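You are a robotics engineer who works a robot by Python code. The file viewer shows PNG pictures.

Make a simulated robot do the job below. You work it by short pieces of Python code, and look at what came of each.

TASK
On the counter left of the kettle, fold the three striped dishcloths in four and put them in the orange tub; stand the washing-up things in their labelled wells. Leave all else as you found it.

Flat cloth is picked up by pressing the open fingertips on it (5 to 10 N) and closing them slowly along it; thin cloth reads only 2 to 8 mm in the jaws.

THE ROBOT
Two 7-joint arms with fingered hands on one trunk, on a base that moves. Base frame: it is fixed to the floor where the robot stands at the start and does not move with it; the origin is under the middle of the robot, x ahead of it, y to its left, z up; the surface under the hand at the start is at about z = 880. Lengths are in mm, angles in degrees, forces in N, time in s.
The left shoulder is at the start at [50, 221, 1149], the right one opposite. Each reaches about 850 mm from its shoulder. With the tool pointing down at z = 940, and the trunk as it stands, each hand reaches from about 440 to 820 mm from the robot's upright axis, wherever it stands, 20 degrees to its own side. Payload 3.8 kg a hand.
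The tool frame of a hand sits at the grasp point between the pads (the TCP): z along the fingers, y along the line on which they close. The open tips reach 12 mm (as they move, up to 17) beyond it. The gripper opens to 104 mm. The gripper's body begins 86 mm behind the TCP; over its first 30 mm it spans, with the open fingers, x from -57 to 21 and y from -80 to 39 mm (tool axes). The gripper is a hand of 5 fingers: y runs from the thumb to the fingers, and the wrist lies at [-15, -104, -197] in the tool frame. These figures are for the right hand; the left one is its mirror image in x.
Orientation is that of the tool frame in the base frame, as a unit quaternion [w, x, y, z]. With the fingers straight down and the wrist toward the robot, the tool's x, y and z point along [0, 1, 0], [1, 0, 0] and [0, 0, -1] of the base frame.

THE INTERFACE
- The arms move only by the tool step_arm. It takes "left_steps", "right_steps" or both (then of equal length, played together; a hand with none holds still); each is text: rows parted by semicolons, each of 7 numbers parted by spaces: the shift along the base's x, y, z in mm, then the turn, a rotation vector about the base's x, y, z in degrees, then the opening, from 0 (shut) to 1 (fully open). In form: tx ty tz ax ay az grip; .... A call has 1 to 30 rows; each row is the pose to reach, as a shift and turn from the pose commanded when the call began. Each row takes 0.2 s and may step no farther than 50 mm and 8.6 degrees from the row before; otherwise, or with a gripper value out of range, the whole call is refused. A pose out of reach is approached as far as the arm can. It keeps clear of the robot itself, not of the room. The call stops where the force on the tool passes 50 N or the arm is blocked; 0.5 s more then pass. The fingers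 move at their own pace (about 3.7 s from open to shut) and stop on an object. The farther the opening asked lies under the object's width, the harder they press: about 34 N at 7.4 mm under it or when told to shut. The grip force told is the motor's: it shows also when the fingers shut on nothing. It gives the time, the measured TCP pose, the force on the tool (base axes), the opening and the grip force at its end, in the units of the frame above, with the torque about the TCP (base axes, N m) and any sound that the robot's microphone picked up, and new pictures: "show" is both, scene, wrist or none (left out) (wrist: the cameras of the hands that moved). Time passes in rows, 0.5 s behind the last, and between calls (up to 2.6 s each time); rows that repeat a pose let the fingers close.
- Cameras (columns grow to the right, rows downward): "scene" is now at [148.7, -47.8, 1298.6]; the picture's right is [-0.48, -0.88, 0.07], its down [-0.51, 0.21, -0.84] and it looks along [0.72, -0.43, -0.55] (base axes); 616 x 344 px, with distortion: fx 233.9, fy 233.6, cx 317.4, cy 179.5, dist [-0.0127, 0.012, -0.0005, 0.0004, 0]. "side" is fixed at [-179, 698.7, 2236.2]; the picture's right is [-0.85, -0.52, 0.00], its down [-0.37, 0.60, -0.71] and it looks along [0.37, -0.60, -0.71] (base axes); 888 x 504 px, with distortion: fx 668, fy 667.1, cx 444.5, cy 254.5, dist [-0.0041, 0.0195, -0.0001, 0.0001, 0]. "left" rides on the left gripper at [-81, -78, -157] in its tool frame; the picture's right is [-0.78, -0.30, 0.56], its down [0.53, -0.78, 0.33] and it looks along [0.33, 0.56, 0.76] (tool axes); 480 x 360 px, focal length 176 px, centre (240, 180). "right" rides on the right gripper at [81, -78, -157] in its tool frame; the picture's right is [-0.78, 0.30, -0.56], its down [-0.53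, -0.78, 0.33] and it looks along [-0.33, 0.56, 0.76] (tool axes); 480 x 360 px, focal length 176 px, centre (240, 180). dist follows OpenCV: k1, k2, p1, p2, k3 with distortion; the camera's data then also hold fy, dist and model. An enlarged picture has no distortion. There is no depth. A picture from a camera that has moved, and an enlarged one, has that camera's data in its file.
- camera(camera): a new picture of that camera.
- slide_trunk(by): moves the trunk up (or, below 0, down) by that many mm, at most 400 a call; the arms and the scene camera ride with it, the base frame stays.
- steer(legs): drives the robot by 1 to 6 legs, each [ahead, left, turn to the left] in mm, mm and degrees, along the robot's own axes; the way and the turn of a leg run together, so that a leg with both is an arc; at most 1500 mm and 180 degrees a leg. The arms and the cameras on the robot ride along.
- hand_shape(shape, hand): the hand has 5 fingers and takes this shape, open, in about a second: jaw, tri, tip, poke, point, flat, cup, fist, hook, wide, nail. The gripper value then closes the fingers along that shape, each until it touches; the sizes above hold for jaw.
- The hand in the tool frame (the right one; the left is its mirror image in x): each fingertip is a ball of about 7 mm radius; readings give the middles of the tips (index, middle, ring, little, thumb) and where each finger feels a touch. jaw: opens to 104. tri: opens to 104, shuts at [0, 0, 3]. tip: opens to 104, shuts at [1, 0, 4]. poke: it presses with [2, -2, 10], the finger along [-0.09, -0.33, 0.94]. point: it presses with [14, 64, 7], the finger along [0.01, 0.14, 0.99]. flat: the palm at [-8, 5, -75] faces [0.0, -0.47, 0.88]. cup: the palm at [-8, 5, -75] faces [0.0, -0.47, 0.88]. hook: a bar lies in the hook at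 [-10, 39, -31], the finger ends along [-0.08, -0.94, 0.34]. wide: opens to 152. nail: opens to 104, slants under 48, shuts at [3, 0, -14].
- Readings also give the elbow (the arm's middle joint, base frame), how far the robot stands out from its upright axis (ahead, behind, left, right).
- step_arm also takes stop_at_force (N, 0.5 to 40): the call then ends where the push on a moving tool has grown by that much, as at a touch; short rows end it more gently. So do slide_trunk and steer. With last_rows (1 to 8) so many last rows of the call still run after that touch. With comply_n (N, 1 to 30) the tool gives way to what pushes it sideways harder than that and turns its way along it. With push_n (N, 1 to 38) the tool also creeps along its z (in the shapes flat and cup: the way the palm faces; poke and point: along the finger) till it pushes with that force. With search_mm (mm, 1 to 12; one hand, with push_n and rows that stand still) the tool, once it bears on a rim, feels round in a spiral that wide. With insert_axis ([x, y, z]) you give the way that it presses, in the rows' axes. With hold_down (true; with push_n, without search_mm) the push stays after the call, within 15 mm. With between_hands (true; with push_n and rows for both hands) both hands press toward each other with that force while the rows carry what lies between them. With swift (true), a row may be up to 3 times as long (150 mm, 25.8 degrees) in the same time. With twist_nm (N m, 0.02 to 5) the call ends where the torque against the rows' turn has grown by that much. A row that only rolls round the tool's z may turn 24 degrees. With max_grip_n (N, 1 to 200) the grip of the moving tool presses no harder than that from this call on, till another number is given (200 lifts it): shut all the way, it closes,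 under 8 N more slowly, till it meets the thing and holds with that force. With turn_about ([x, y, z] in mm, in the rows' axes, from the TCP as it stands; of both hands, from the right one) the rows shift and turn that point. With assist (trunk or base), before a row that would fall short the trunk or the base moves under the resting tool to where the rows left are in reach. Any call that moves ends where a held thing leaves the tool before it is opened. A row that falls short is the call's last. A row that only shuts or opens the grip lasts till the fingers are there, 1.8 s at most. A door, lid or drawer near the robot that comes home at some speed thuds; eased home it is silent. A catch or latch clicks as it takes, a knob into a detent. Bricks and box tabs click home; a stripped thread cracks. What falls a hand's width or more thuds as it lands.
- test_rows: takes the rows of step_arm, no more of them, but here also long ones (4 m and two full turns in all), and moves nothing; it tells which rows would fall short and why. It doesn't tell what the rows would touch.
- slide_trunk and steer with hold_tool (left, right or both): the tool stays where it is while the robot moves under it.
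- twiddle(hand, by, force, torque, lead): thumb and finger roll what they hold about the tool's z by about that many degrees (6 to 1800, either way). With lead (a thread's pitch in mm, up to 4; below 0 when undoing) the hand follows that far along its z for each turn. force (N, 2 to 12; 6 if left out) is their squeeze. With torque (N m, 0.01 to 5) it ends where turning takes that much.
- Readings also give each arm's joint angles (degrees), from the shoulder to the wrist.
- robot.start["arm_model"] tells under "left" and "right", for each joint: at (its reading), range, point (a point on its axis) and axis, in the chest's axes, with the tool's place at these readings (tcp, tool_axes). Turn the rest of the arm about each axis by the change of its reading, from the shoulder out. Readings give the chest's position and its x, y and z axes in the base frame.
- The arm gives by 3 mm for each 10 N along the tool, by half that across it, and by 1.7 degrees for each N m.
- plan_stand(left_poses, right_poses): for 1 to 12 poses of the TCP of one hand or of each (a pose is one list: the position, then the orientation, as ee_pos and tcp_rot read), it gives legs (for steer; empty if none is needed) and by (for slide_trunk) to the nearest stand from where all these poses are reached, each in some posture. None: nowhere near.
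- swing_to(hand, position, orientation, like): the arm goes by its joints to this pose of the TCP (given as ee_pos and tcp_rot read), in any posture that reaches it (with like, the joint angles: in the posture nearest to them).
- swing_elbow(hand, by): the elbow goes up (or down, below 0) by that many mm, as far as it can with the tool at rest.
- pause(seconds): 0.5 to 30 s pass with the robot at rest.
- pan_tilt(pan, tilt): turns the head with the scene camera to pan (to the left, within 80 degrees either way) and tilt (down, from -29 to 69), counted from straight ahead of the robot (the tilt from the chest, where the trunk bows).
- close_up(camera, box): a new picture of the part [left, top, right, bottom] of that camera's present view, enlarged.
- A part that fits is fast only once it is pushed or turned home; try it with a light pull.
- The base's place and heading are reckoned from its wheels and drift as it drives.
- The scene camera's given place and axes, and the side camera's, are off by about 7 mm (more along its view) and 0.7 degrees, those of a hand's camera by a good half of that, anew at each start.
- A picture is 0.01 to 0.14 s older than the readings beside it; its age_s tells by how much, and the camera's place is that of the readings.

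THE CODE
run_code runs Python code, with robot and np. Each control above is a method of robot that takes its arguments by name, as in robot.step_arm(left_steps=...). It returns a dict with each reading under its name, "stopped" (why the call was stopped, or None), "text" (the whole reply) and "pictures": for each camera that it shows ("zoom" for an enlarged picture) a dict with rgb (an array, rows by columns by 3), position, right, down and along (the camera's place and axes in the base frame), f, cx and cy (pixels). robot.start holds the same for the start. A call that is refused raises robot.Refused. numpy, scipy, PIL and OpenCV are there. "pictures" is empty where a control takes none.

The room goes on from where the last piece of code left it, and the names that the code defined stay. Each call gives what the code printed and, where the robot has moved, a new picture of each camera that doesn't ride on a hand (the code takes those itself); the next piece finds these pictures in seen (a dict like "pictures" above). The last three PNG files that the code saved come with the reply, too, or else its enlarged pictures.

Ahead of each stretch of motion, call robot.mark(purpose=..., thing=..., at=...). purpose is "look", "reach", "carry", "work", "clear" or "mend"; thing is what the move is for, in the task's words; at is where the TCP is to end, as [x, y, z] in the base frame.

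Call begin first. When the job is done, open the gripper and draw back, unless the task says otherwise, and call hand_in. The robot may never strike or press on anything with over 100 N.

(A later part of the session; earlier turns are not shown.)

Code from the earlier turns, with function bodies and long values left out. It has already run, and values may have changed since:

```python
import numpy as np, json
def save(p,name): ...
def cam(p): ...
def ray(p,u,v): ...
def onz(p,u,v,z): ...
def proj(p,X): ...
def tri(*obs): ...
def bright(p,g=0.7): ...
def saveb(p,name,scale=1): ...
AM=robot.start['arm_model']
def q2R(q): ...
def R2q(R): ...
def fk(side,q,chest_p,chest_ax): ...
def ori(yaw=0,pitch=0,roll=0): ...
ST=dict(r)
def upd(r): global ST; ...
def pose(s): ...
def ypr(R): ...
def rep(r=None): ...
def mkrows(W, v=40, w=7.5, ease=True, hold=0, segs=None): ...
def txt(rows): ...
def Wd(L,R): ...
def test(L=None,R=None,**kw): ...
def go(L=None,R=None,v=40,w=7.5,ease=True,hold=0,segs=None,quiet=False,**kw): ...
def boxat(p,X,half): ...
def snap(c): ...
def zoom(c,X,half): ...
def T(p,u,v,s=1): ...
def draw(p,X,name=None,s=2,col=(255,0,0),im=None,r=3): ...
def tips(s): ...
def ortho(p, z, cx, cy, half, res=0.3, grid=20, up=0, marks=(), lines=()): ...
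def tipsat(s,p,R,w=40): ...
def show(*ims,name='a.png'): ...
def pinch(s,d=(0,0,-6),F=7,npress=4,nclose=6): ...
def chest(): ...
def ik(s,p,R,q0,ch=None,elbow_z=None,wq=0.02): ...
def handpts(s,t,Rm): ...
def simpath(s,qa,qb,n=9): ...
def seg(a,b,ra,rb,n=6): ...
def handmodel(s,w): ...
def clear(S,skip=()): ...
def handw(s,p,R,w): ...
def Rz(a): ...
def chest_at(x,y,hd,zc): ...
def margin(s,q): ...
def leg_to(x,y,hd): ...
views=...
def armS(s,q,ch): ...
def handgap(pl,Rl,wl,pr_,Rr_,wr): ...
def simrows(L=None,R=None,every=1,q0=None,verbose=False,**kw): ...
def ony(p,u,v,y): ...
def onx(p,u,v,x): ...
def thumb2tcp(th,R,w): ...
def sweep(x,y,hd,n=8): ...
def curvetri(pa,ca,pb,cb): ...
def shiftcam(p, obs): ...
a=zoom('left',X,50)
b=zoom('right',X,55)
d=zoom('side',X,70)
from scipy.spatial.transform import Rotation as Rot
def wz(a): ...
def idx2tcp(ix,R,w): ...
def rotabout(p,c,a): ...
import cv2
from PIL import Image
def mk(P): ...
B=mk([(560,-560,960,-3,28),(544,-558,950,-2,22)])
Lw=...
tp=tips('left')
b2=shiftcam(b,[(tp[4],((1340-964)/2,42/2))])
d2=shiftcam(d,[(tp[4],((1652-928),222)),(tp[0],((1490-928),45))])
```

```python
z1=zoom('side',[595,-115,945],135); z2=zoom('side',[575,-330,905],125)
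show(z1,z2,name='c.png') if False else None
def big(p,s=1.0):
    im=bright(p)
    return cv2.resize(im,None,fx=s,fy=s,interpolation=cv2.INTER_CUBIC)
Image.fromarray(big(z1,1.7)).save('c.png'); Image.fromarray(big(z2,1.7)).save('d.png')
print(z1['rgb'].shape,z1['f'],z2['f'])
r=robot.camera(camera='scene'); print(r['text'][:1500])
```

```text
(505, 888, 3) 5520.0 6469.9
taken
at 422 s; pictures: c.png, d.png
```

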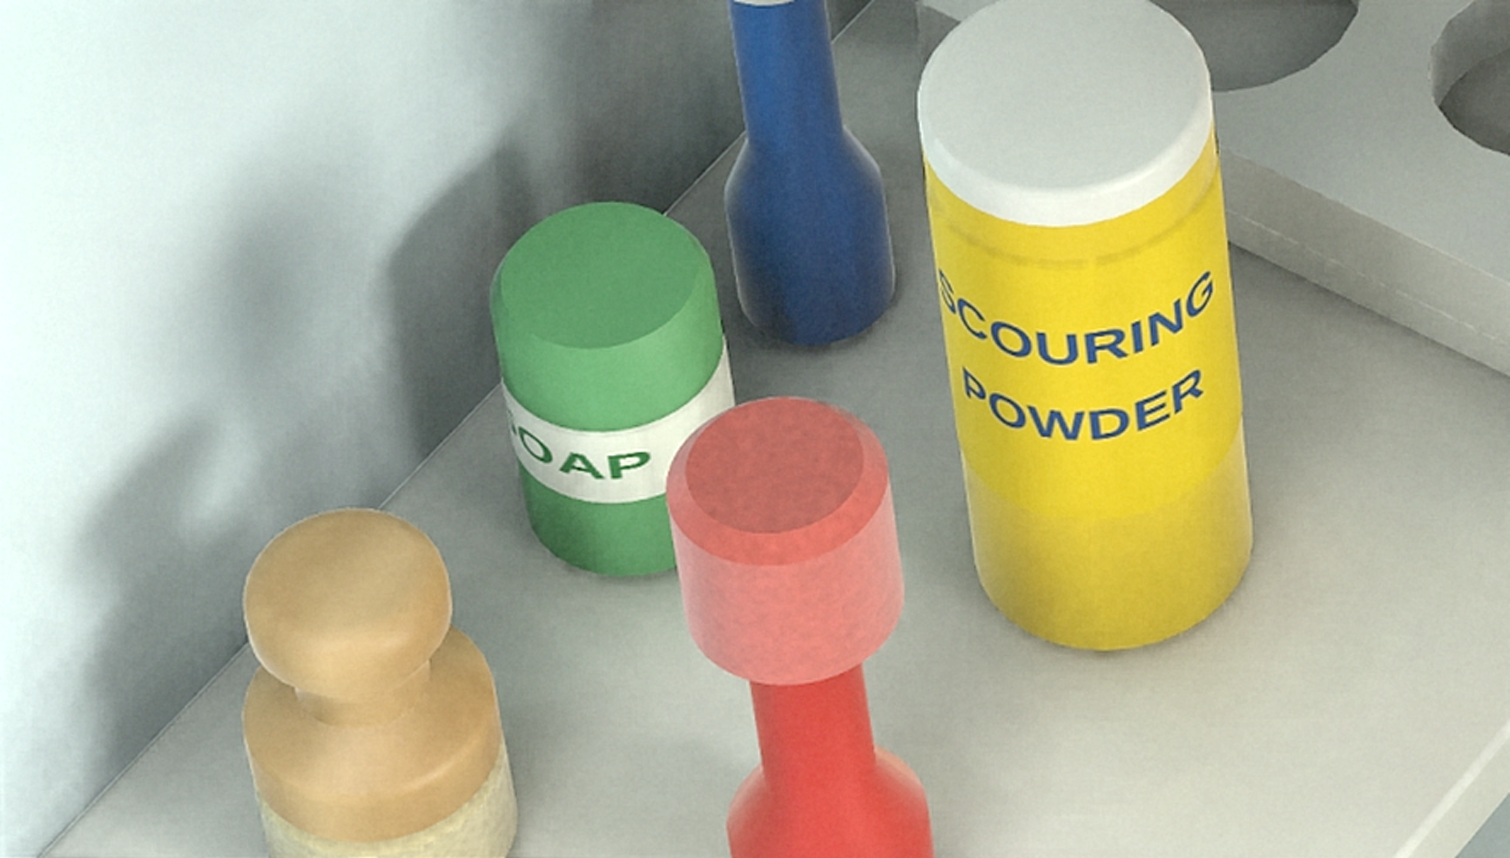

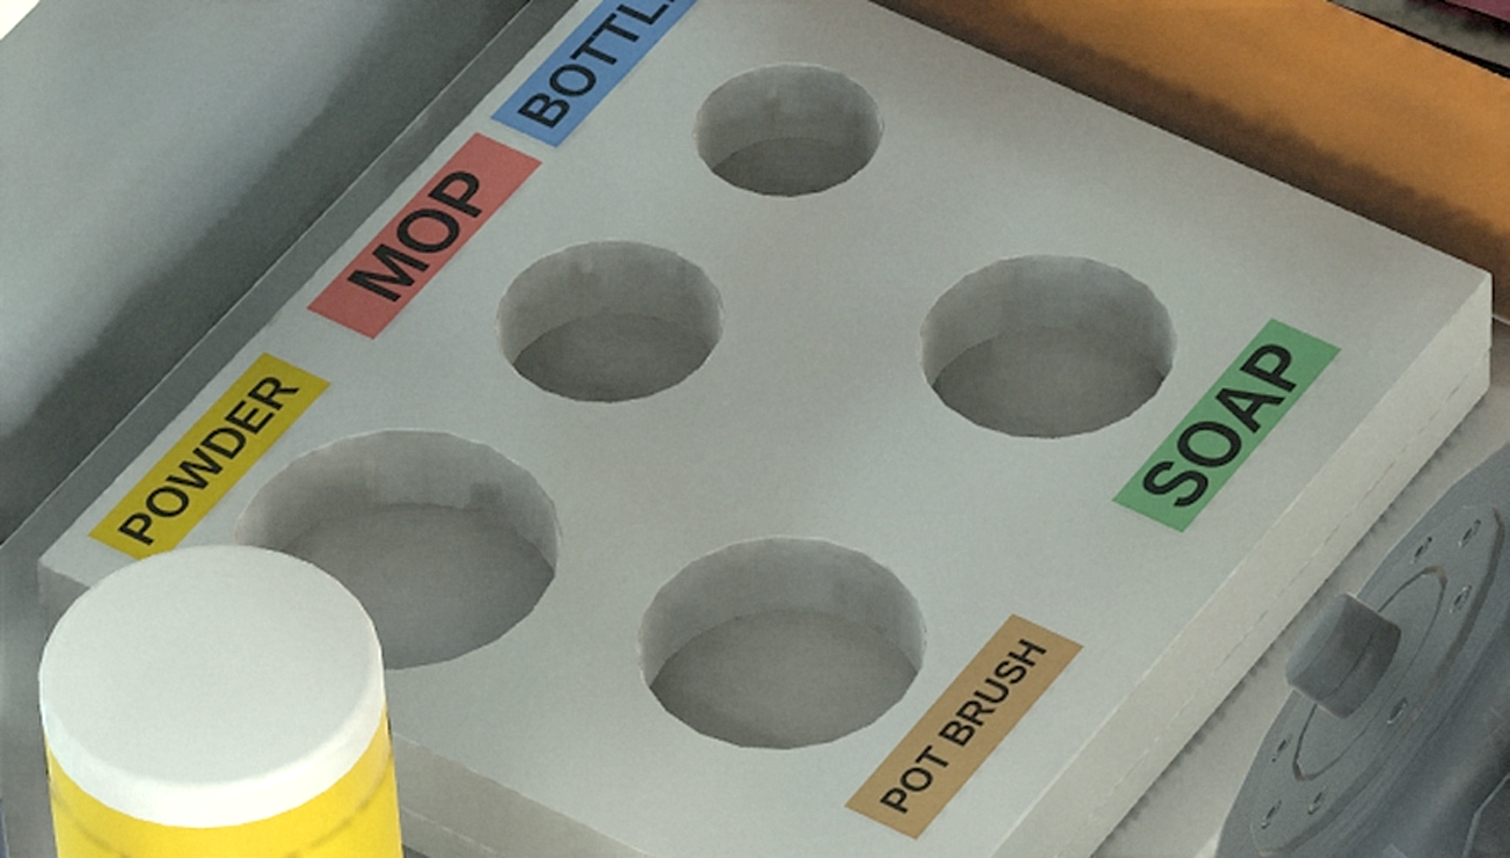

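```python
print(AM['right']['range'])
PROF={'powder':[(0,133,26.3)],'mop':[(0,36,18.5),(36,46,14),(46,86,10.2),(86,126,19.5)],'bottle':[(0,36,16),(36,46,13),(46,108,9.2),(108,152,14.5)],'soap':[(0,66,21)],'pot':[(0,46,23.5),(46,60,11.5),(60,80,18.5)]}
POS={'powder':[556,-165,878],'mop':[549,-71,878],'bottle':[641,-188,878],'soap':[641,-129,878],'pot':[626,-41,878]}
WELL={'powder':[603,-272,891],'mop':[609,-337,891],'bottle':[610,-392,891],'pot':[543,-290,891],'soap':[543,-370,891]}
def cyld(S,name,pos):
    best=(999,0)
    for z0,z1,rr in PROF[name]:
        dr=np.linalg.norm(S[:,:2]-pos[:2],axis=1)-rr; dz=np.maximum(pos[2]+z0-S[:,2],S[:,2]-pos[2]-z1)
        d=np.hypot(np.maximum(dr,0),np.maximum(dz,0))+np.minimum(np.maximum(dr,dz),0)-S[:,3]
        best=min(best,(round(float(d.min())),int(d.argmin())))
    return best
THN=tuple(PROF)
def clr(S,pos,skip=()):
    out={k:v for k,v in clear(S,skip=THN).items()}
    for k in THN:
        if k not in skip: out[k]=cyld(S,k,np.array(pos[k],float))
    return sorted(out.items(),key=lambda kv:kv[1][0])[:3]
def hs(a,t,side='right'):
    a=np.radians(a);t=np.radians(t)
    z=np.array([np.cos(t)*np.cos(a),np.cos(t)*np.sin(a),-np.sin(t)]); x=np.array([np.sin(t)*np.cos(a),np.sin(t)*np.sin(a),np.cos(t)])
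    if side=='left': x=-x
    return Rot.from_matrix(np.c_[x,np.cross(z,x),z])
pos={k:list(v) for k,v in POS.items()}
GZ={'powder':105,'mop':104,'bottle':92,'soap':54,'pot':70}; GW={'powder':53,'mop':39,'bottle':19,'soap':42,'pot':37}
for k in ('powder','mop','bottle','soap','pot'):
    for where,P_,extra in (('pick',POS[k],18),('place',WELL[k],10),('hover',np.array(WELL[k])+[0,0,28],0)):
        for t in ((20,30,40) if k in('powder','mop','bottle') else (50,65)):
            row=[]
            for a_ in (-15,0,15,30,45,60):
                S=handw('right',np.array(P_,float)+[0,0,GZ[k]],hs(a_,t),GW[k]+extra)
                c_=clr(S,pos,skip=(k,))[0]; row.append('%s:%d'%(c_[0][:4],c_[1][0]))
            print(k,where,t,row)
    pos[k]=WELL[k]
```

```text
[[-66.0, 170.0], [-23.0, 147.0], [-147.0, 147.0], [2.0, 144.0], [-164.0, 164.0], [-115.0, 115.0], [-172.0, 172.0]]
powder pick 20 ['mop:8', 'mop:13', 'mop:23', 'mop:29', 'bott:29', 'bott:23']
powder pick 30 ['mop:8', 'mop:13', 'mop:23', 'mop:29', 'bott:28', 'bott:23']
powder pick 40 ['mop:8', 'mop:13', 'mop:22', 'mop:30', 'bott:28', 'bott:23']
powder place 20 ['bott:29', 'bott:35', 'hold:40', 'hold:40', 'hold:40', 'wall:37']
powder place 30 ['bott:28', 'bott:35', 'bott:42', 'hold:46', 'wall:41', 'wall:36']
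powder place 40 ['bott:27', 'bott:35', 'bott:42', 'ushe:44', 'wall:41', 'wall:36']
powder hover 20 ['bott:33', 'bott:39', 'bott:44', 'wall:52', 'wall:46', 'wall:41']
powder hover 30 ['ushe:31', 'ushe:31', 'ushe:37', 'ushe:43', 'ushe:44', 'ushe:40']
powder hover 40 ['ushe:15', 'ushe:15', 'ushe:15', 'ushe:17', 'ushe:19', 'ushe:19']
mop pick 20 ['pot:44', 'pot:52', 'lshe:61', 'soap:55', 'soap:50', 'pot:41']
mop pick 30 ['pot:44', 'pot:52', 'pot:61', 'soap:57', 'pot:51', 'pot:43']
mop pick 40 ['pot:44', 'pot:53', 'pot:61', 'soap:58', 'pot:50', 'pot:42']
mop place 20 ['powd:-18', 'powd:-11', 'powd:-2', 'powd:2', 'powd:9', 'powd:16']
mop place 30 ['powd:-19', 'powd:-11', 'powd:-3', 'powd:3', 'powd:9', 'powd:17']
mop place 40 ['powd:-20', 'powd:-12', 'powd:-3', 'powd:3', 'powd:9', 'powd:17']
mop hover 20 ['powd:-4', 'powd:-3', 'powd:2', 'powd:6', 'powd:11', 'powd:17']
mop hover 30 ['powd:-2', 'powd:-2', 'powd:2', 'powd:6', 'powd:11', 'powd:18']
mop hover 40 ['powd:-1', 'powd:-1', 'powd:2', 'powd:7', 'powd:11', 'ushe:18']
bottle pick 20 ['powd:18', 'powd:10', 'powd:-3', 'powd:-18', 'powd:-37', 'powd:-38']
bottle pick 30 ['brk1:16', 'powd:10', 'powd:-3', 'powd:-18', 'powd:-35', 'powd:-38']
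bottle pick 40 ['brk1:13', 'powd:10', 'powd:-3', 'powd:-18', 'powd:-34', 'powd:-35']
bottle place 20 ['mop:-10', 'mop:-2', 'mop:5', 'tubL:5', 'tubL:4', 'tubL:3']
bottle place 30 ['mop:-11', 'mop:-3', 'mop:4', 'mop:8', 'tubL:9', 'tubL:9']
bottle place 40 ['mop:-12', 'mop:-4', 'mop:4', 'mop:8', 'tubL:12', 'tubL:12']
bottle hover 20 ['mop:-6', 'mop:2', 'mop:8', 'mop:12', 'mop:14', 'mop:18']
bottle hover 30 ['mop:-4', 'mop:2', 'mop:8', 'mop:12', 'mop:15', 'mop:18']
bottle hover 40 ['mop:-2', 'mop:2', 'mop:8', 'mop:12', 'mop:15', 'mop:19']
soap pick 50 ['brk1:-9', 'brk1:-9', 'brk1:-2', 'wall:11', 'wall:4', 'wall:-1']
soap pick 65 ['brk1:-14', 'brk1:-14', 'brk1:-14', 'brk1:-14', 'brk1:-4', 'wall:-5']
soap place 50 ['hold:8', 'hold:8', 'hold:8', 'tubL:2', 'tubL:-2', 'tubL:-2']
soap place 65 ['hold:14', 'hold:14', 'hold:14', 'tubL:10', 'tubL:7', 'tubL:7']
soap hover 50 ['mop:30', 'hold:36', 'tubL:29', 'tubL:23', 'tubL:20', 'bott:16']
soap hover 65 ['mop:31', 'mop:38', 'tubL:36', 'bott:29', 'bott:20', 'bott:11']
pot pick 50 ['wall:39', 'wall:43', 'wall:35', 'wall:27', 'wall:21', 'wall:16']
pot pick 65 ['wall:4', 'wall:27', 'wall:34', 'wall:27', 'wall:21', 'wall:12']
pot place 50 ['powd:17', 'soap:17', 'soap:11', 'soap:2', 'soap:-6', 'soap:-8']
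pot place 65 ['powd:18', 'soap:18', 'soap:13', 'soap:6', 'soap:-1', 'soap:-3']
pot hover 50 ['powd:18', 'powd:24', 'soap:26', 'soap:19', 'soap:12', 'powd:8']
pot hover 65 ['powd:18', 'powd:25', 'powd:28', 'powd:21', 'powd:14', 'powd:8']
at 422 s; pictures: none, as the robot has not moved
```

```python
pos0={k:list(v) for k,v in POS.items()}
for side in ('right','left'):
  for gz,gw in ((98,19),(135,29)):
    for t in (15,30):
        row=[]
        for a_ in ((30,45,60,75,90) if side=='right' else (-30,-45,-60,-75,-90)):
            S=handw(side,np.array(POS['bottle'],float)+[0,0,gz],hs(a_,t,side),gw+14)
            c_=clr(S,pos0,skip=('bottle',))[0]; row.append('%s:%d'%(c_[0][:4],c_[1][0]))
        print(side,gz,t,row)
KEY=[('pw pick',(556,-165,983),35,25),('pw place',(603,-272,996),35,25),('mop pick',(549,-71,982),45,25),('mop place',(609,-337,995),62,25),('b pick',(641,-188,1000),-10,22),('b place',(610,-392,1013),45,22),('pot pick',(626,-41,948),10,50),('pot place',(543,-290,961),5,50),('soap pick',(641,-129,932),28,45),('soap place',(543,-370,945),10,52)]
rg=np.array(AM['right']['range'])
def evalstand(x,y,hd,zc,verbose=False):
    ch=chest_at(x,y,hd,zc); q=np.array([30,30,-30,80,30,-30,0.]); worst=999; wa=999
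    for n,p,a_,t in KEY:
        q,e=ik('right',np.array(p,float),hs(a_,t),q,ch)
        m=margin('right',q) if e<2 else -e
        c_=min(v[0] for v in clear(armS('right',q,ch),skip=THN).values())
        worst=min(worst,m); wa=min(wa,c_)
        if verbose: print(n,q.round(0),round(e),c_,fk('right',q,*ch)[0][3].round(0))
    return round(worst),wa
for zc in (1303,1200):
    for x in (-80,-20,30):
        for y,hd in ((-220,0),(-150,0),(-80,0),(-150,-15),(-220,10)):
            print(zc,x,y,hd,evalstand(x,y,hd,zc),end=' | ')
        print()
```

```text
right 98 15 ['powd:-22', 'powd:-6', 'powd:10', 'wall:4', 'wall:-3']
right 98 30 ['powd:-17', 'powd:-8', 'powd:8', 'wall:3', 'wall:-3']
right 135 15 ['powd:1', 'powd:3', 'wall:8', 'wall:1', 'wall:-7']
right 135 30 ['powd:12', 'powd:10', 'wall:7', 'wall:-1', 'wall:-7']
left 98 15 ['powd:-23', 'powd:-34', 'mop:-26', 'mop:-44', 'mop:-12']
left 98 30 ['powd:-17', 'powd:-17', 'powd:-17', 'mop:-10', 'wall:-3']
left 135 15 ['powd:-12', 'powd:1', 'mop:-11', 'mop:-9', 'wall:-7']
left 135 30 ['powd:3', 'wall:11', 'wall:7', 'wall:-1', 'wall:-7']
1303 -80 -220 0 (-90, 90) | 1303 -80 -150 0 (-84, 90) | 1303 -80 -80 0 (-65, 47) | 1303 -80 -150 -15 (-110, 90) | 1303 -80 -220 10 (-93, 90) | 
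1303 -20 -220 0 (-64, 90) | 1303 -20 -150 0 (-29, 90) | 1303 -20 -80 0 (2, 90) | 1303 -20 -150 -15 (-80, 90) | 1303 -20 -220 10 (-36, 90) | 
1303 30 -220 0 (-47, 90) | 1303 30 -150 0 (-10, 90) | 1303 30 -80 0 (2, 90) | 1303 30 -150 -15 (-53, 90) | 1303 30 -220 10 (-19, 90) | 
1200 -80 -220 0 (-66, 90) | 1200 -80 -150 0 (-32, 90) | 1200 -80 -80 0 (2, 90) | 1200 -80 -150 -15 (-82, 90) | 1200 -80 -220 10 (-35, 90) | 
1200 -20 -220 0 (-44, 67) | 1200 -20 -150 0 (-8, 90) | 1200 -20 -80 0 (2, 90) | 1200 -20 -150 -15 (-57, 90) | 1200 -20 -220 10 (-13, 63) | 
1200 30 -220 0 (-30, 49) | 1200 30 -150 0 (2, 90) | 1200 30 -80 0 (2, 90) | 1200 30 -150 -15 (-40, 90) | 1200 30 -220 10 (-32, 49) |
at 422 s; pictures: none, as the robot has not moved
```

```python
for st in ((40,-110,0,1200),(60,-100,5,1200),(40,-60,0,1230),(80,-60,-5,1200)):
    print(st); print(evalstand(*st,verbose=True))
```

```text
(40, -110, 0, 1200)
pw pick [ -8. -21. -21. 127. -38. -47.  84.] 0 159 [  41. -217.  929.]
pw place [  5.  -8.  -4. 125. -13. -54.  77.] 0 134 [ 103. -289.  906.]
mop pick [ -4. -19. -30. 120. -38. -48.  87.] 0 171 [  56. -224.  924.]
mop place [ 12.  16.  12. 113.  48. -57.  46.] 0 90 [ 136. -416.  920.]
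b pick [  37.   -8.  -41.   84.  -60. -101.  146.] 0 94 [ 248. -271.  961.]
b place [ 29.  81. -41. 120.  -1. -30. 158.] 0 110 [ 127. -616. 1145.]
pot pick [  61.  -11.  -64.   68.   -9. -109.  144.] 0 99 [ 318. -250. 1043.]
pot place [  26.   18.  -35.  122.  -28. -113.  117.] 0 131 [ 199. -403.  937.]
soap pick [ 37.   5. -44.  96. -24. -87. 117.] 0 118 [ 248. -336.  954.]
soap place [  15.   26.  -19.  127.  -18. -101.  109.] 0 142 [ 150. -450.  936.]
(2, 90)
(60, -100, 5, 1200)
pw pick [-15. -21. -18. 134. -37. -46.  83.] 0 159 [  38. -210.  935.]
pw place [ -2.  -6.   2. 133. -11. -54.  77.] 0 134 [ 104. -287.  904.]
mop pick [-11. -17. -27. 128. -39. -48.  87.] 0 171 [  55. -222.  926.]
mop place [  2.  17.  22. 120.  52. -58.  46.] 0 90 [ 138. -410.  918.]
b pick [  30.   -4.  -36.   96.  -65. -101.  142.] 0 94 [ 253. -265.  939.]
b place [-21.  56.  19. 126.  22. -32. 114.] 0 110 [  96. -566. 1043.]
pot pick [  38.  -17.  -40.   81.  -46. -106.  124.] 0 99 [ 275. -200.  975.]
pot place [  12.   10.  -22.  131.  -40. -108.  106.] 0 131 [ 178. -353.  910.]
soap pick [ 24.   2. -32. 106. -34. -86. 108.] 0 118 [ 231. -301.  924.]
soap place [  2.  13.  -4. 135. -27. -96.  96.] 0 142 [ 134. -381.  910.]
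(2, 90)
(40, -60, 0, 1230)
pw pick [-11. -21. -10. 126. -24. -41.  74.] 0 159 [  29. -171.  958.]
pw place [  2.  -5.   4. 122.  -2. -48.  71.] 0 134 [  92. -256.  935.]
mop pick [-10. -20. -20. 122. -26. -41.  75.] 0 171 [  32. -173.  957.]
mop place [ 12.  13.  20. 105.  55. -59.  33.] 0 90 [ 136. -358.  950.]
b pick [ 30.  -4. -35.  88. -61. -93. 146.] 0 94 [ 220. -244.  973.]
b place [ 21.  82. -37. 111. -12. -20. 169.] 0 110 [ 113. -568. 1178.]
pot pick [  52.   -3.  -60.   76.  -15. -106.  141.] 0 99 [ 298. -238. 1040.]
pot place [  31.   39.  -44.  122.   -7. -109.  136.] 0 131 [ 201. -450. 1022.]
soap pick [ 43.  21. -55.  98. -10. -84. 130.] 0 118 [ 260. -365. 1014.]
soap place [ 25.  58. -38. 124.   6. -93. 137.] 0 142 [ 157. -518. 1074.]
(2, 90)
(80, -60, -5, 1200)
pw pick [-16. -21. -19. 134. -26. -45.  72.] 0 159 [  37. -164.  936.]
pw place [  1.  -8.  -0. 130.  -3. -54.  68.] 0 134 [ 108. -243.  905.]
mop pick [-14. -18. -30. 129. -29. -46.  75.] 0 171 [  42. -175.  930.]
mop place [ 12.  13.  17. 113.  54. -63.  38.] 0 90 [ 150. -362.  917.]
b pick [ 29.  -5. -41.  96. -62. -98. 141.] 0 94 [ 238. -248.  938.]
b place [ 27.  86. -41. 119.  -5. -22. 164.] 0 110 [ 112. -576. 1165.]
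pot pick [  53.   -6.  -63.   84.  -16. -113.  138.] 0 99 [ 323. -244. 1007.]
pot place [  26.   29.  -38.  129.  -18. -113.  122.] 0 131 [ 200. -417.  953.]
soap pick [ 36.  14. -50. 106. -18. -89. 120.] 0 118 [ 258. -345.  955.]
soap place [ 13.  39. -20. 132.  -6. -98. 115.] 0 142 [ 142. -463.  967.]
(2, 90)
at 422 s; pictures: none, as the robot has not moved
```

```python
pos={k:list(v) for k,v in POS.items()}
GZ={'powder':105,'mop':104,'bottle':137,'soap':54,'pot':70}; GW={'powder':53,'mop':39,'bottle':29,'soap':42,'pot':37}
for k in ('bottle','mop','powder','soap','pot'):
    for where,P_,extra in (('pick',POS[k],16),('lift',np.array(POS[k])+[0,0,40],0),('place',WELL[k],10),('hover',np.array(WELL[k])+[0,0,27],0)):
        for t in ((22,30) if k in('powder','mop','bottle') else (45,60)):
            row=[]
            for a_ in (0,-15,-30,-38,-45,-52,-60,-70):
                S=handw('left',np.array(P_,float)+[0,0,GZ[k]],hs(a_,t,'left'),GW[k]+extra)
                c_=clr(S,pos,skip=(k,))[0]; row.append('%s:%d'%(c_[0][:4],c_[1][0]))
            print(k,where,t,*row)
    pos[k]=WELL[k]
KEY=[('b pick',(641,-188,1014),-45,30),('b place',(610,-392,1027),-45,25),('mop pick',(549,-71,982),-40,25),('mop place',(609,-337,995),-60,25),('pw pick',(556,-165,983),-40,25),('pw place',(603,-272,996),-50,25),('soap pick',(641,-129,932),-15,45),('soap place',(543,-370,945),-25,50),('pot pick',(626,-41,948),-25,45),('pot place',(543,-290,961),-20,50)]
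def evalstand(x,y,hd,zc,verbose=False):
    ch=chest_at(x,y,hd,zc); worst=999; wa=999
    for n,p,a_,t in KEY:
        q=np.array([20,25,-10,95,0,-40,-70.])
        q,e=ik('left',np.array(p,float),hs(a_,t,'left'),q,ch)
        m=margin('left',q) if e<2 else -e
        c_=min(v[0] for v in clear(armS('left',q,ch),skip=THN).values())
        worst=min(worst,m); wa=min(wa,c_)
        if verbose: print(n,q.round(0),round(e),c_,fk('left',q,*ch)[0][3].round(0))
    return round(worst),wa
for st in ((-3,-270,0,1303),(-3,-270,-10,1303),(-40,-270,0,1220)):
    print(st); print(evalstand(*st,verbose=True))
```

```text
bottle pick 22 powd:-19 powd:-17 powd:-8 powd:1 powd:8 mop:5 mop:3 wall:2
bottle pick 30 powd:-12 powd:-4 powd:4 powd:10 wall:10 wall:8 wall:6 wall:2
bottle lift 22 powd:12 ushe:17 ushe:20 wall:17 wall:16 wall:15 wall:13 wall:8
bottle lift 30 ushe:0 ushe:0 ushe:0 ushe:0 ushe:0 ushe:0 ushe:0 ushe:0
bottle place 22 ushe:46 ushe:54 wall:48 wall:45 wall:43 wall:42 wall:40 wall:36
bottle place 30 ushe:27 ushe:30 ushe:35 ushe:37 ushe:36 ushe:35 ushe:33 ushe:29
bottle hover 22 ushe:21 ushe:33 ushe:40 ushe:40 ushe:39 ushe:35 ushe:30 ushe:22
bottle hover 30 ushe:0 ushe:7 ushe:15 ushe:17 ushe:17 ushe:15 ushe:11 ushe:4
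mop pick 22 powd:19 powd:27 powd:32 pot:31 pot:28 pot:26 pot:24 pot:21
mop pick 30 powd:18 powd:27 powd:32 pot:33 pot:29 pot:27 pot:25 pot:22
mop lift 22 powd:30 powd:35 powd:38 powd:41 powd:43 powd:46 pot:48 pot:44
mop lift 30 powd:30 powd:35 powd:38 powd:41 powd:44 powd:46 powd:50 pot:48
mop place 22 bott:-4 bott:3 bott:8 bott:12 bott:15 bott:19 bott:24 powd:14
mop place 30 bott:-4 bott:3 bott:8 bott:12 bott:16 bott:19 bott:24 powd:22
mop hover 22 bott:1 bott:6 bott:10 bott:13 bott:16 bott:19 bott:23 powd:24
mop hover 30 bott:0 bott:6 bott:10 bott:13 bott:16 bott:19 bott:23 bott:28
powder pick 22 soap:62 soap:52 soap:43 soap:39 soap:36 soap:32 soap:28 soap:25
powder pick 30 soap:64 soap:54 soap:45 soap:40 soap:37 soap:34 soap:30 soap:26
powder lift 22 ushe:80 soap:76 soap:70 soap:66 soap:64 soap:62 soap:58 soap:53
powder lift 30 ushe:54 ushe:68 soap:73 soap:69 soap:66 soap:64 soap:62 soap:58
powder place 22 mop:-3 mop:2 mop:10 mop:15 mop:20 mop:25 mop:30 wall:34
powder place 30 mop:-4 mop:2 mop:10 mop:16 mop:20 mop:25 mop:30 wall:33
powder hover 22 mop:4 mop:7 mop:13 mop:17 mop:21 mop:25 mop:30 mop:36
powder hover 30 mop:5 mop:7 mop:13 mop:17 mop:21 mop:25 mop:30 ushe:36
soap pick 45 pot:13 pot:6 pot:-6 pot:-11 pot:-16 pot:-18 pot:-16 pot:-10
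soap pick 60 pot:14 pot:6 pot:-6 pot:-13 pot:-13 pot:-11 pot:-5 wall:-8
soap lift 45 pot:28 pot:18 pot:7 pot:2 pot:1 pot:1 pot:5 wall:1
soap lift 60 wall:28 wall:21 pot:14 pot:11 pot:9 wall:7 wall:3 wall:-1
soap place 45 hold:4 hold:4 hold:4 hold:4 hold:4 hold:4 hold:4 hold:4
soap place 60 hold:12 hold:12 hold:12 hold:12 hold:12 mop:8 mop:4 mop:2
soap hover 45 hold:31 mop:26 mop:20 mop:18 mop:17 mop:14 mop:10 mop:5
soap hover 60 mop:32 mop:25 mop:20 mop:18 mop:14 mop:10 mop:7 mop:4
pot pick 45 lshe:42 wall:35 wall:27 wall:24 wall:21 wall:19 wall:17 wall:12
pot pick 60 wall:43 wall:35 wall:27 wall:24 wall:21 wall:18 wall:14 wall:9
pot lift 45 wall:44 wall:37 wall:31 wall:29 wall:27 wall:26 wall:23 wall:18
pot lift 60 brk1:33 brk1:31 wall:31 wall:29 wall:27 wall:24 wall:20 wall:15
pot place 45 soap:16 powd:13 powd:5 powd:2 powd:-1 powd:-2 powd:-5 powd:-9
pot place 60 soap:16 powd:12 powd:5 powd:1 powd:-1 powd:-3 powd:-7 powd:-12
pot hover 45 powd:20 powd:13 powd:7 powd:5 powd:3 powd:2 powd:0 powd:-5
pot hover 60 powd:20 powd:13 powd:7 powd:4 powd:3 powd:0 powd:-4 powd:-9
(-3, -270, 0, 1303)
b pick [ 17. -21.   4.  92.  -9. -39.  57.] 0 110 [ 117. -151. 1044.]
b place [ 20. -21. -27.  77. -48. -41. 114.] 0 130 [ 126. -166. 1054.]
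mop pick [ -1. -21.  16. 110.  17. -37.  36.] 0 173 [  32. -146. 1025.]
mop place [ 15. -21.  -9.  83.  -1. -30.  55.] 0 118 [ 105. -158. 1043.]
pw pick [ -4. -21.   1. 107.  -8. -30.  61.] 0 170 [  20. -153. 1027.]
pw place [  9. -21.  -6.  92. -11. -30.  65.] 0 132 [  79. -156. 1035.]
soap pick [ 23. -21.   1.  75. -58. -53. 107.] 0 111 [ 142. -153. 1056.]
soap place [ 25. -21. -41.  68. -49. -80. 125.] 0 142 [ 143. -172. 1065.]
pot pick [ 19. -21.  16.  90. -32. -45.  68.] 0 113 [ 126. -146. 1046.]
pot place [ 15. -21. -30.  83. -57. -78. 114.] 0 143 [ 103. -167. 1046.]
(2, 110)
(-3, -270, -10, 1303)
b pick [ 13. -21.  14. 101.  -7. -41.  54.] 0 110 [ 119. -166. 1037.]
b place [ 14. -21. -16.  87. -49. -40. 108.] 0 130 [ 119. -181. 1043.]
mop pick [ -5. -21.  25. 117.  20. -37.  36.] 0 173 [  32. -146. 1023.]
mop place [ 10. -21.   1.  93.   0. -32.  52.] 0 118 [ 103. -170. 1035.]
pw pick [ -8. -21.   9. 114.  -7. -30.  62.] 0 170 [  20. -151. 1026.]
pw place [  5. -21.   2. 101. -10. -31.  62.] 0 132 [  78. -165. 1030.]
soap pick [ 18. -21.  11.  86. -58. -52. 102.] 0 111 [ 141. -172. 1045.]
soap place [ 17. -21. -28.  78. -58. -78. 120.] 0 142 [ 130. -188. 1049.]
pot pick [ 16. -21.  26.  99. -29. -46.  64.] 0 113 [ 132. -163. 1038.]
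pot place [ 10. -21. -20.  93. -61. -77. 111.] 0 143 [  98. -179. 1038.]
(2, 110)
(-40, -270, 0, 1220)
b pick [ 29. -21.   3.  94. -12. -51.  60.] 0 110 [ 135. -152.  978.]
b place [ 33. -21. -28.  80. -38. -51. 107.] 0 130 [ 143. -166.  990.]
mop pick [ 11. -21.  15. 116.   7. -49.  45.] 0 173 [  50. -146.  945.]
mop place [ 26. -21. -10.  88.  -4. -42.  62.] 0 118 [ 118. -158.  972.]
pw pick [  8. -21.  -2. 113. -13. -44.  64.] 0 170 [  37. -154.  945.]
pw place [ 20. -21.  -8.  96. -13. -43.  68.] 0 132 [  94. -157.  961.]
soap pick [ 33. -21.  -1.  79. -53. -63.  99.] 0 111 [ 150. -154.  988.]
soap place [ 38. -21. -42.  73. -41. -89. 118.] 0 142 [ 158. -172. 1003.]
pot pick [ 31. -21.  15.  93. -33. -57.  65.] 0 113 [ 140. -146.  979.]
pot place [ 28. -21. -31.  87. -51. -88. 107.] 0 143 [ 125. -168.  980.]
(2, 110)
at 422 s; pictures: none, as the robot has not moved
```

```python
bx,by,bh=ST['robot x, y, heading']
def body2w(p): return np.r_[Rz(bh).apply([p[0],p[1],0])[:2]+[bx,by],p[2]]
pw=body2w([400,280,1095]); Rl=hs(-35+bh,25,'left'); print(pw,ypr(Rl))
pl,R0=pose('left'); print(np.degrees((Rl*R0.inv()).magnitude()))
from scipy.spatial.transform import Slerp
sl=Slerp([0,1],Rot.concatenate([R0,Rl]))
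Lw=[(np.array([480,-500,1060.]),sl(0.25),0.5),(pw,Rl,0.56)]
test(Lw,None); print(simrows(Lw,None))
```

```text
[ 481.1 -328.8 1095. ] [ 13.2  -0.  -65. ]
67.05457789709851
10 rows: left hand would fall short: row 8, 9, 10 (row 8: joint 4 at its end (1 is at the shoulder); short by 22.0 mm and 6.0 degrees; the last pose is in reach with the trunk moved by 50.0 mm; with assist the robot looks for a place from which the rows are in reach)
left arm [('ushelf', (122, 7)), ('powder', (154, 0))] hand [('tubF', (64, 0, 36)), ('ushelf', (71, 4, 47)), ('brk2', (75, 0, 6))] mrg 2 elb [  98.   15. 1048.]
{'left': (122, 64)}
at 422 s; pictures: scene, side
```

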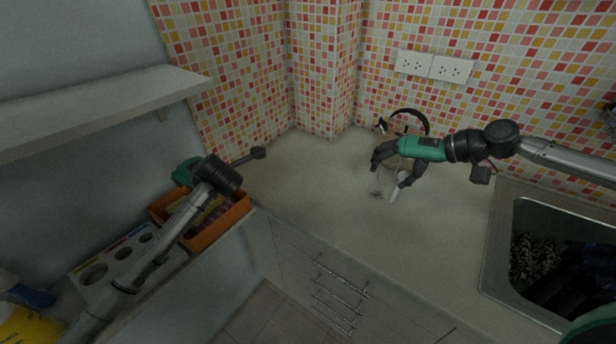

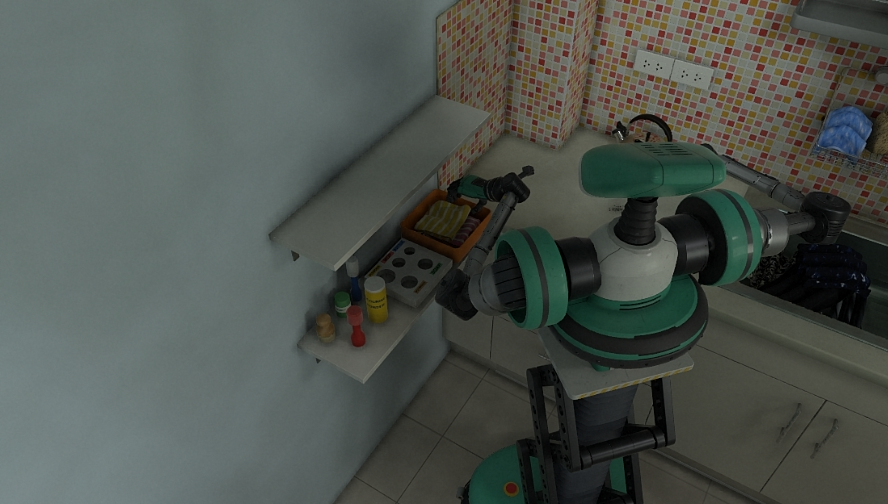

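```python
for pb in ([460,260,1062],[470,290,1062]):
    pw=body2w(pb); Rl=hs(-32+bh,25,'left'); print(pw)
    sl=Slerp([0,1],Rot.concatenate([R0,Rl]))
    Lw=[(np.array([505,-490,1050.]),sl(0.3),0.5),(pw,Rl,0.56)]
    test(Lw,None); print(simrows(Lw,None))
```

```text
[ 512.5 -383.7 1062. ]
10 rows: every row is in reach
left arm [('ushelf', (118, 2)), ('powder', (153, 0))] hand [('tubF', (61, 0, 36)), ('brk2', (71, 0, 7)), ('ushelf', (83, 3, 48))] mrg 9 elb [ 185.   32. 1053.]
{'left': (118, 61)}
[ 540. -368. 1062.]
10 rows: every row is in reach
left arm [('ushelf', (114, 6)), ('powder', (141, 9))] hand [('tubF', (61, 0, 36)), ('ushelf', (65, 9, 65)), ('brk2', (72, 0, 7))] mrg 10 elb [ 196.   38. 1058.]
{'left': (114, 61)}
at 422 s; pictures: scene, side
```

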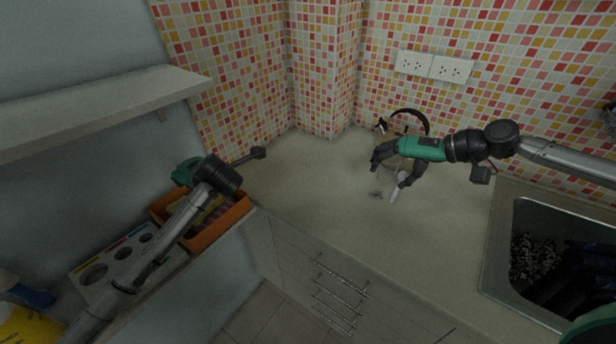

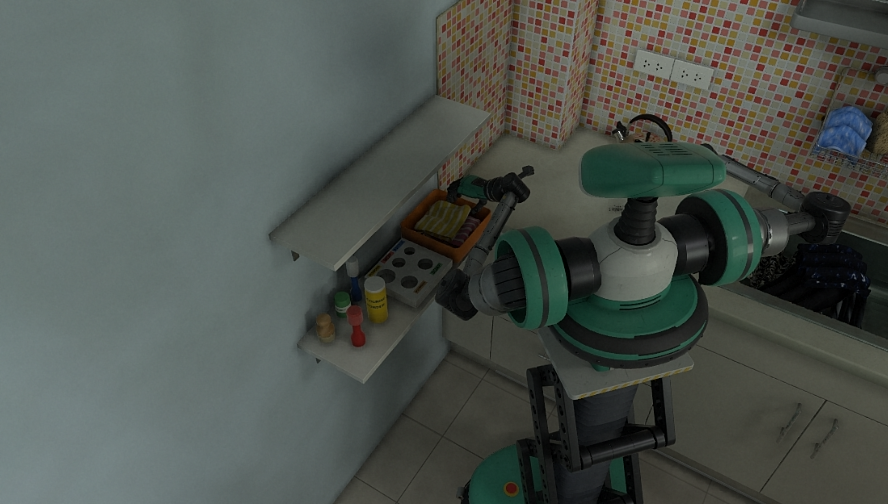

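```python
pw=body2w([460,260,1062]); Rl=hs(-32+bh,25,'left'); sl=Slerp([0,1],Rot.concatenate([R0,Rl]))
Lw=[(np.array([505,-490,1050.]),sl(0.3),0.5),(pw,Rl,0.56)]
robot.mark(purpose='clear',thing='orange tub (cloths done)',at=[float(x) for x in pw])
r=go(Lw,None)
sweep(-40,-270,0)
l=snap('left'); show(cv2.resize(bright(l),None,fx=2,fy=2),name='c.png')
tz=zoom('side',[590,-550,930],125); Image.fromarray(bright(tz)).save('d.png')
```

```text
| left joints allow a turn about the tool's z of: [320.0, -110.0]
L [ 513.1 -383.3 1061.9] ypr [  1.1 -15.6 -65.5] F [-0.1, -1.0, 0.1] w 56.6 gf 0.0 elb [199.1, 43.0, 1061.0] q [-22, 30, 2, 135, -8, -46, 113]
R [ 149.7 -799.8 1058.3] ypr [16.3  1.9 -0.3] F [0.5, 0.1, 0.4] w 63.7 gf 0.0 elb [-303.8, -682.8, 1246.9] q [10, 80, -19, 105, 124, -38, -57]
t 424.8 base [-3.6, -270.9, -41.8] trunk [-374.0, 82.0] chest [-22.7, -254.7, 1303.6]
sweep [(('left', 'powder'), (9, 2, 27)), (('left', 'mop'), (34, 4, 18)), (('left', 'bottle'), (78, 2, 9)), (('right', 'ushelf'), (91, 7, 57))]
at 425 s; pictures: scene, side, c.png, d.png
```

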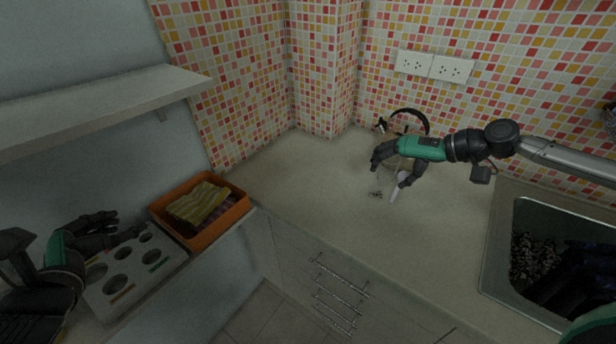

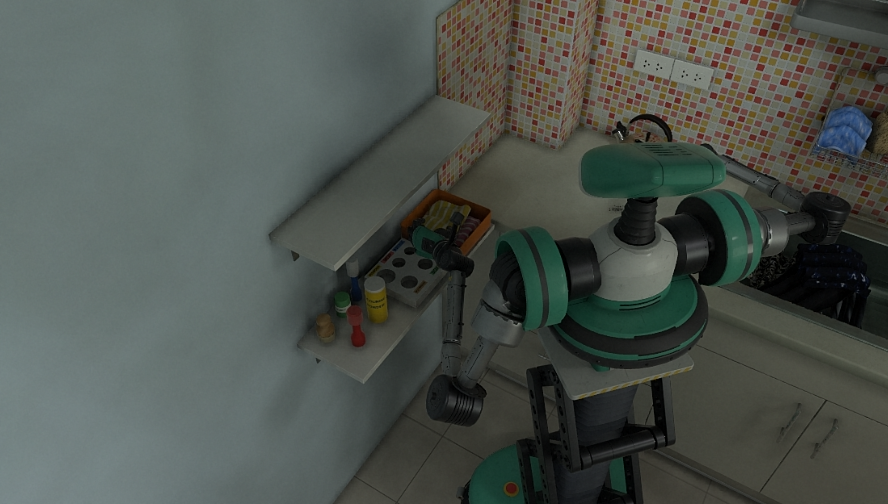

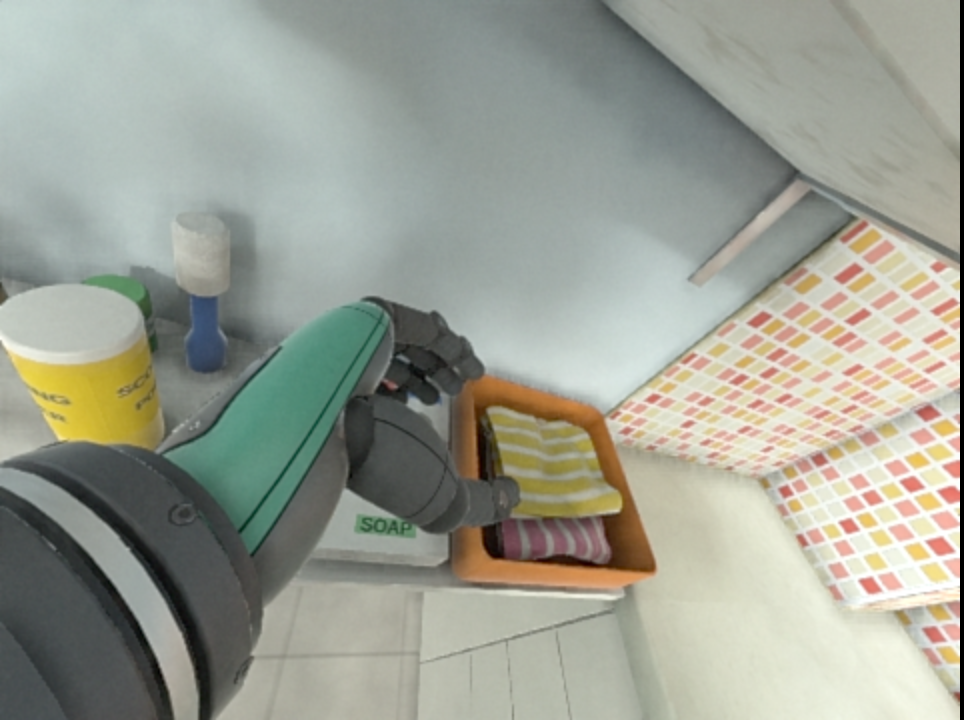

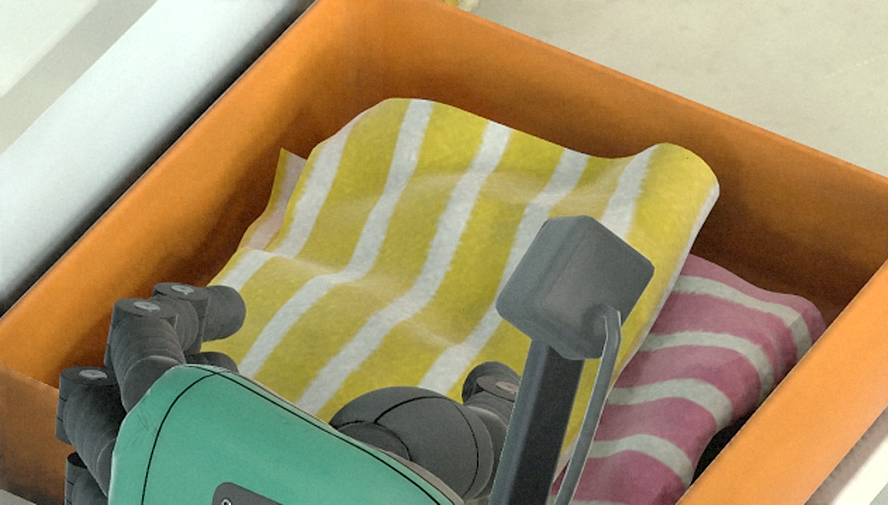

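```python
rep()
views(np.array([590,-230,920.]),hs=300,hd=300)
```

```text
L [ 513.1 -383.3 1061.9] ypr [  1.1 -15.6 -65.5] F [-0.1, -1.0, 0.1] w 56.6 gf 0.0 elb [199.1, 43.0, 1061.0] q [-22, 30, 2, 135, -8, -46, 113]
R [ 149.7 -799.8 1058.3] ypr [16.3  1.9 -0.3] F [0.5, 0.1, 0.4] w 63.7 gf 0.0 elb [-303.8, -682.8, 1246.9] q [10, 80, -19, 105, 124, -38, -57]
t 424.8 base [-3.6, -270.9, -41.8] trunk [-374.0, 82.0] chest [-22.7, -254.7, 1303.6]
at 425 s; pictures: a.png, b.png
```

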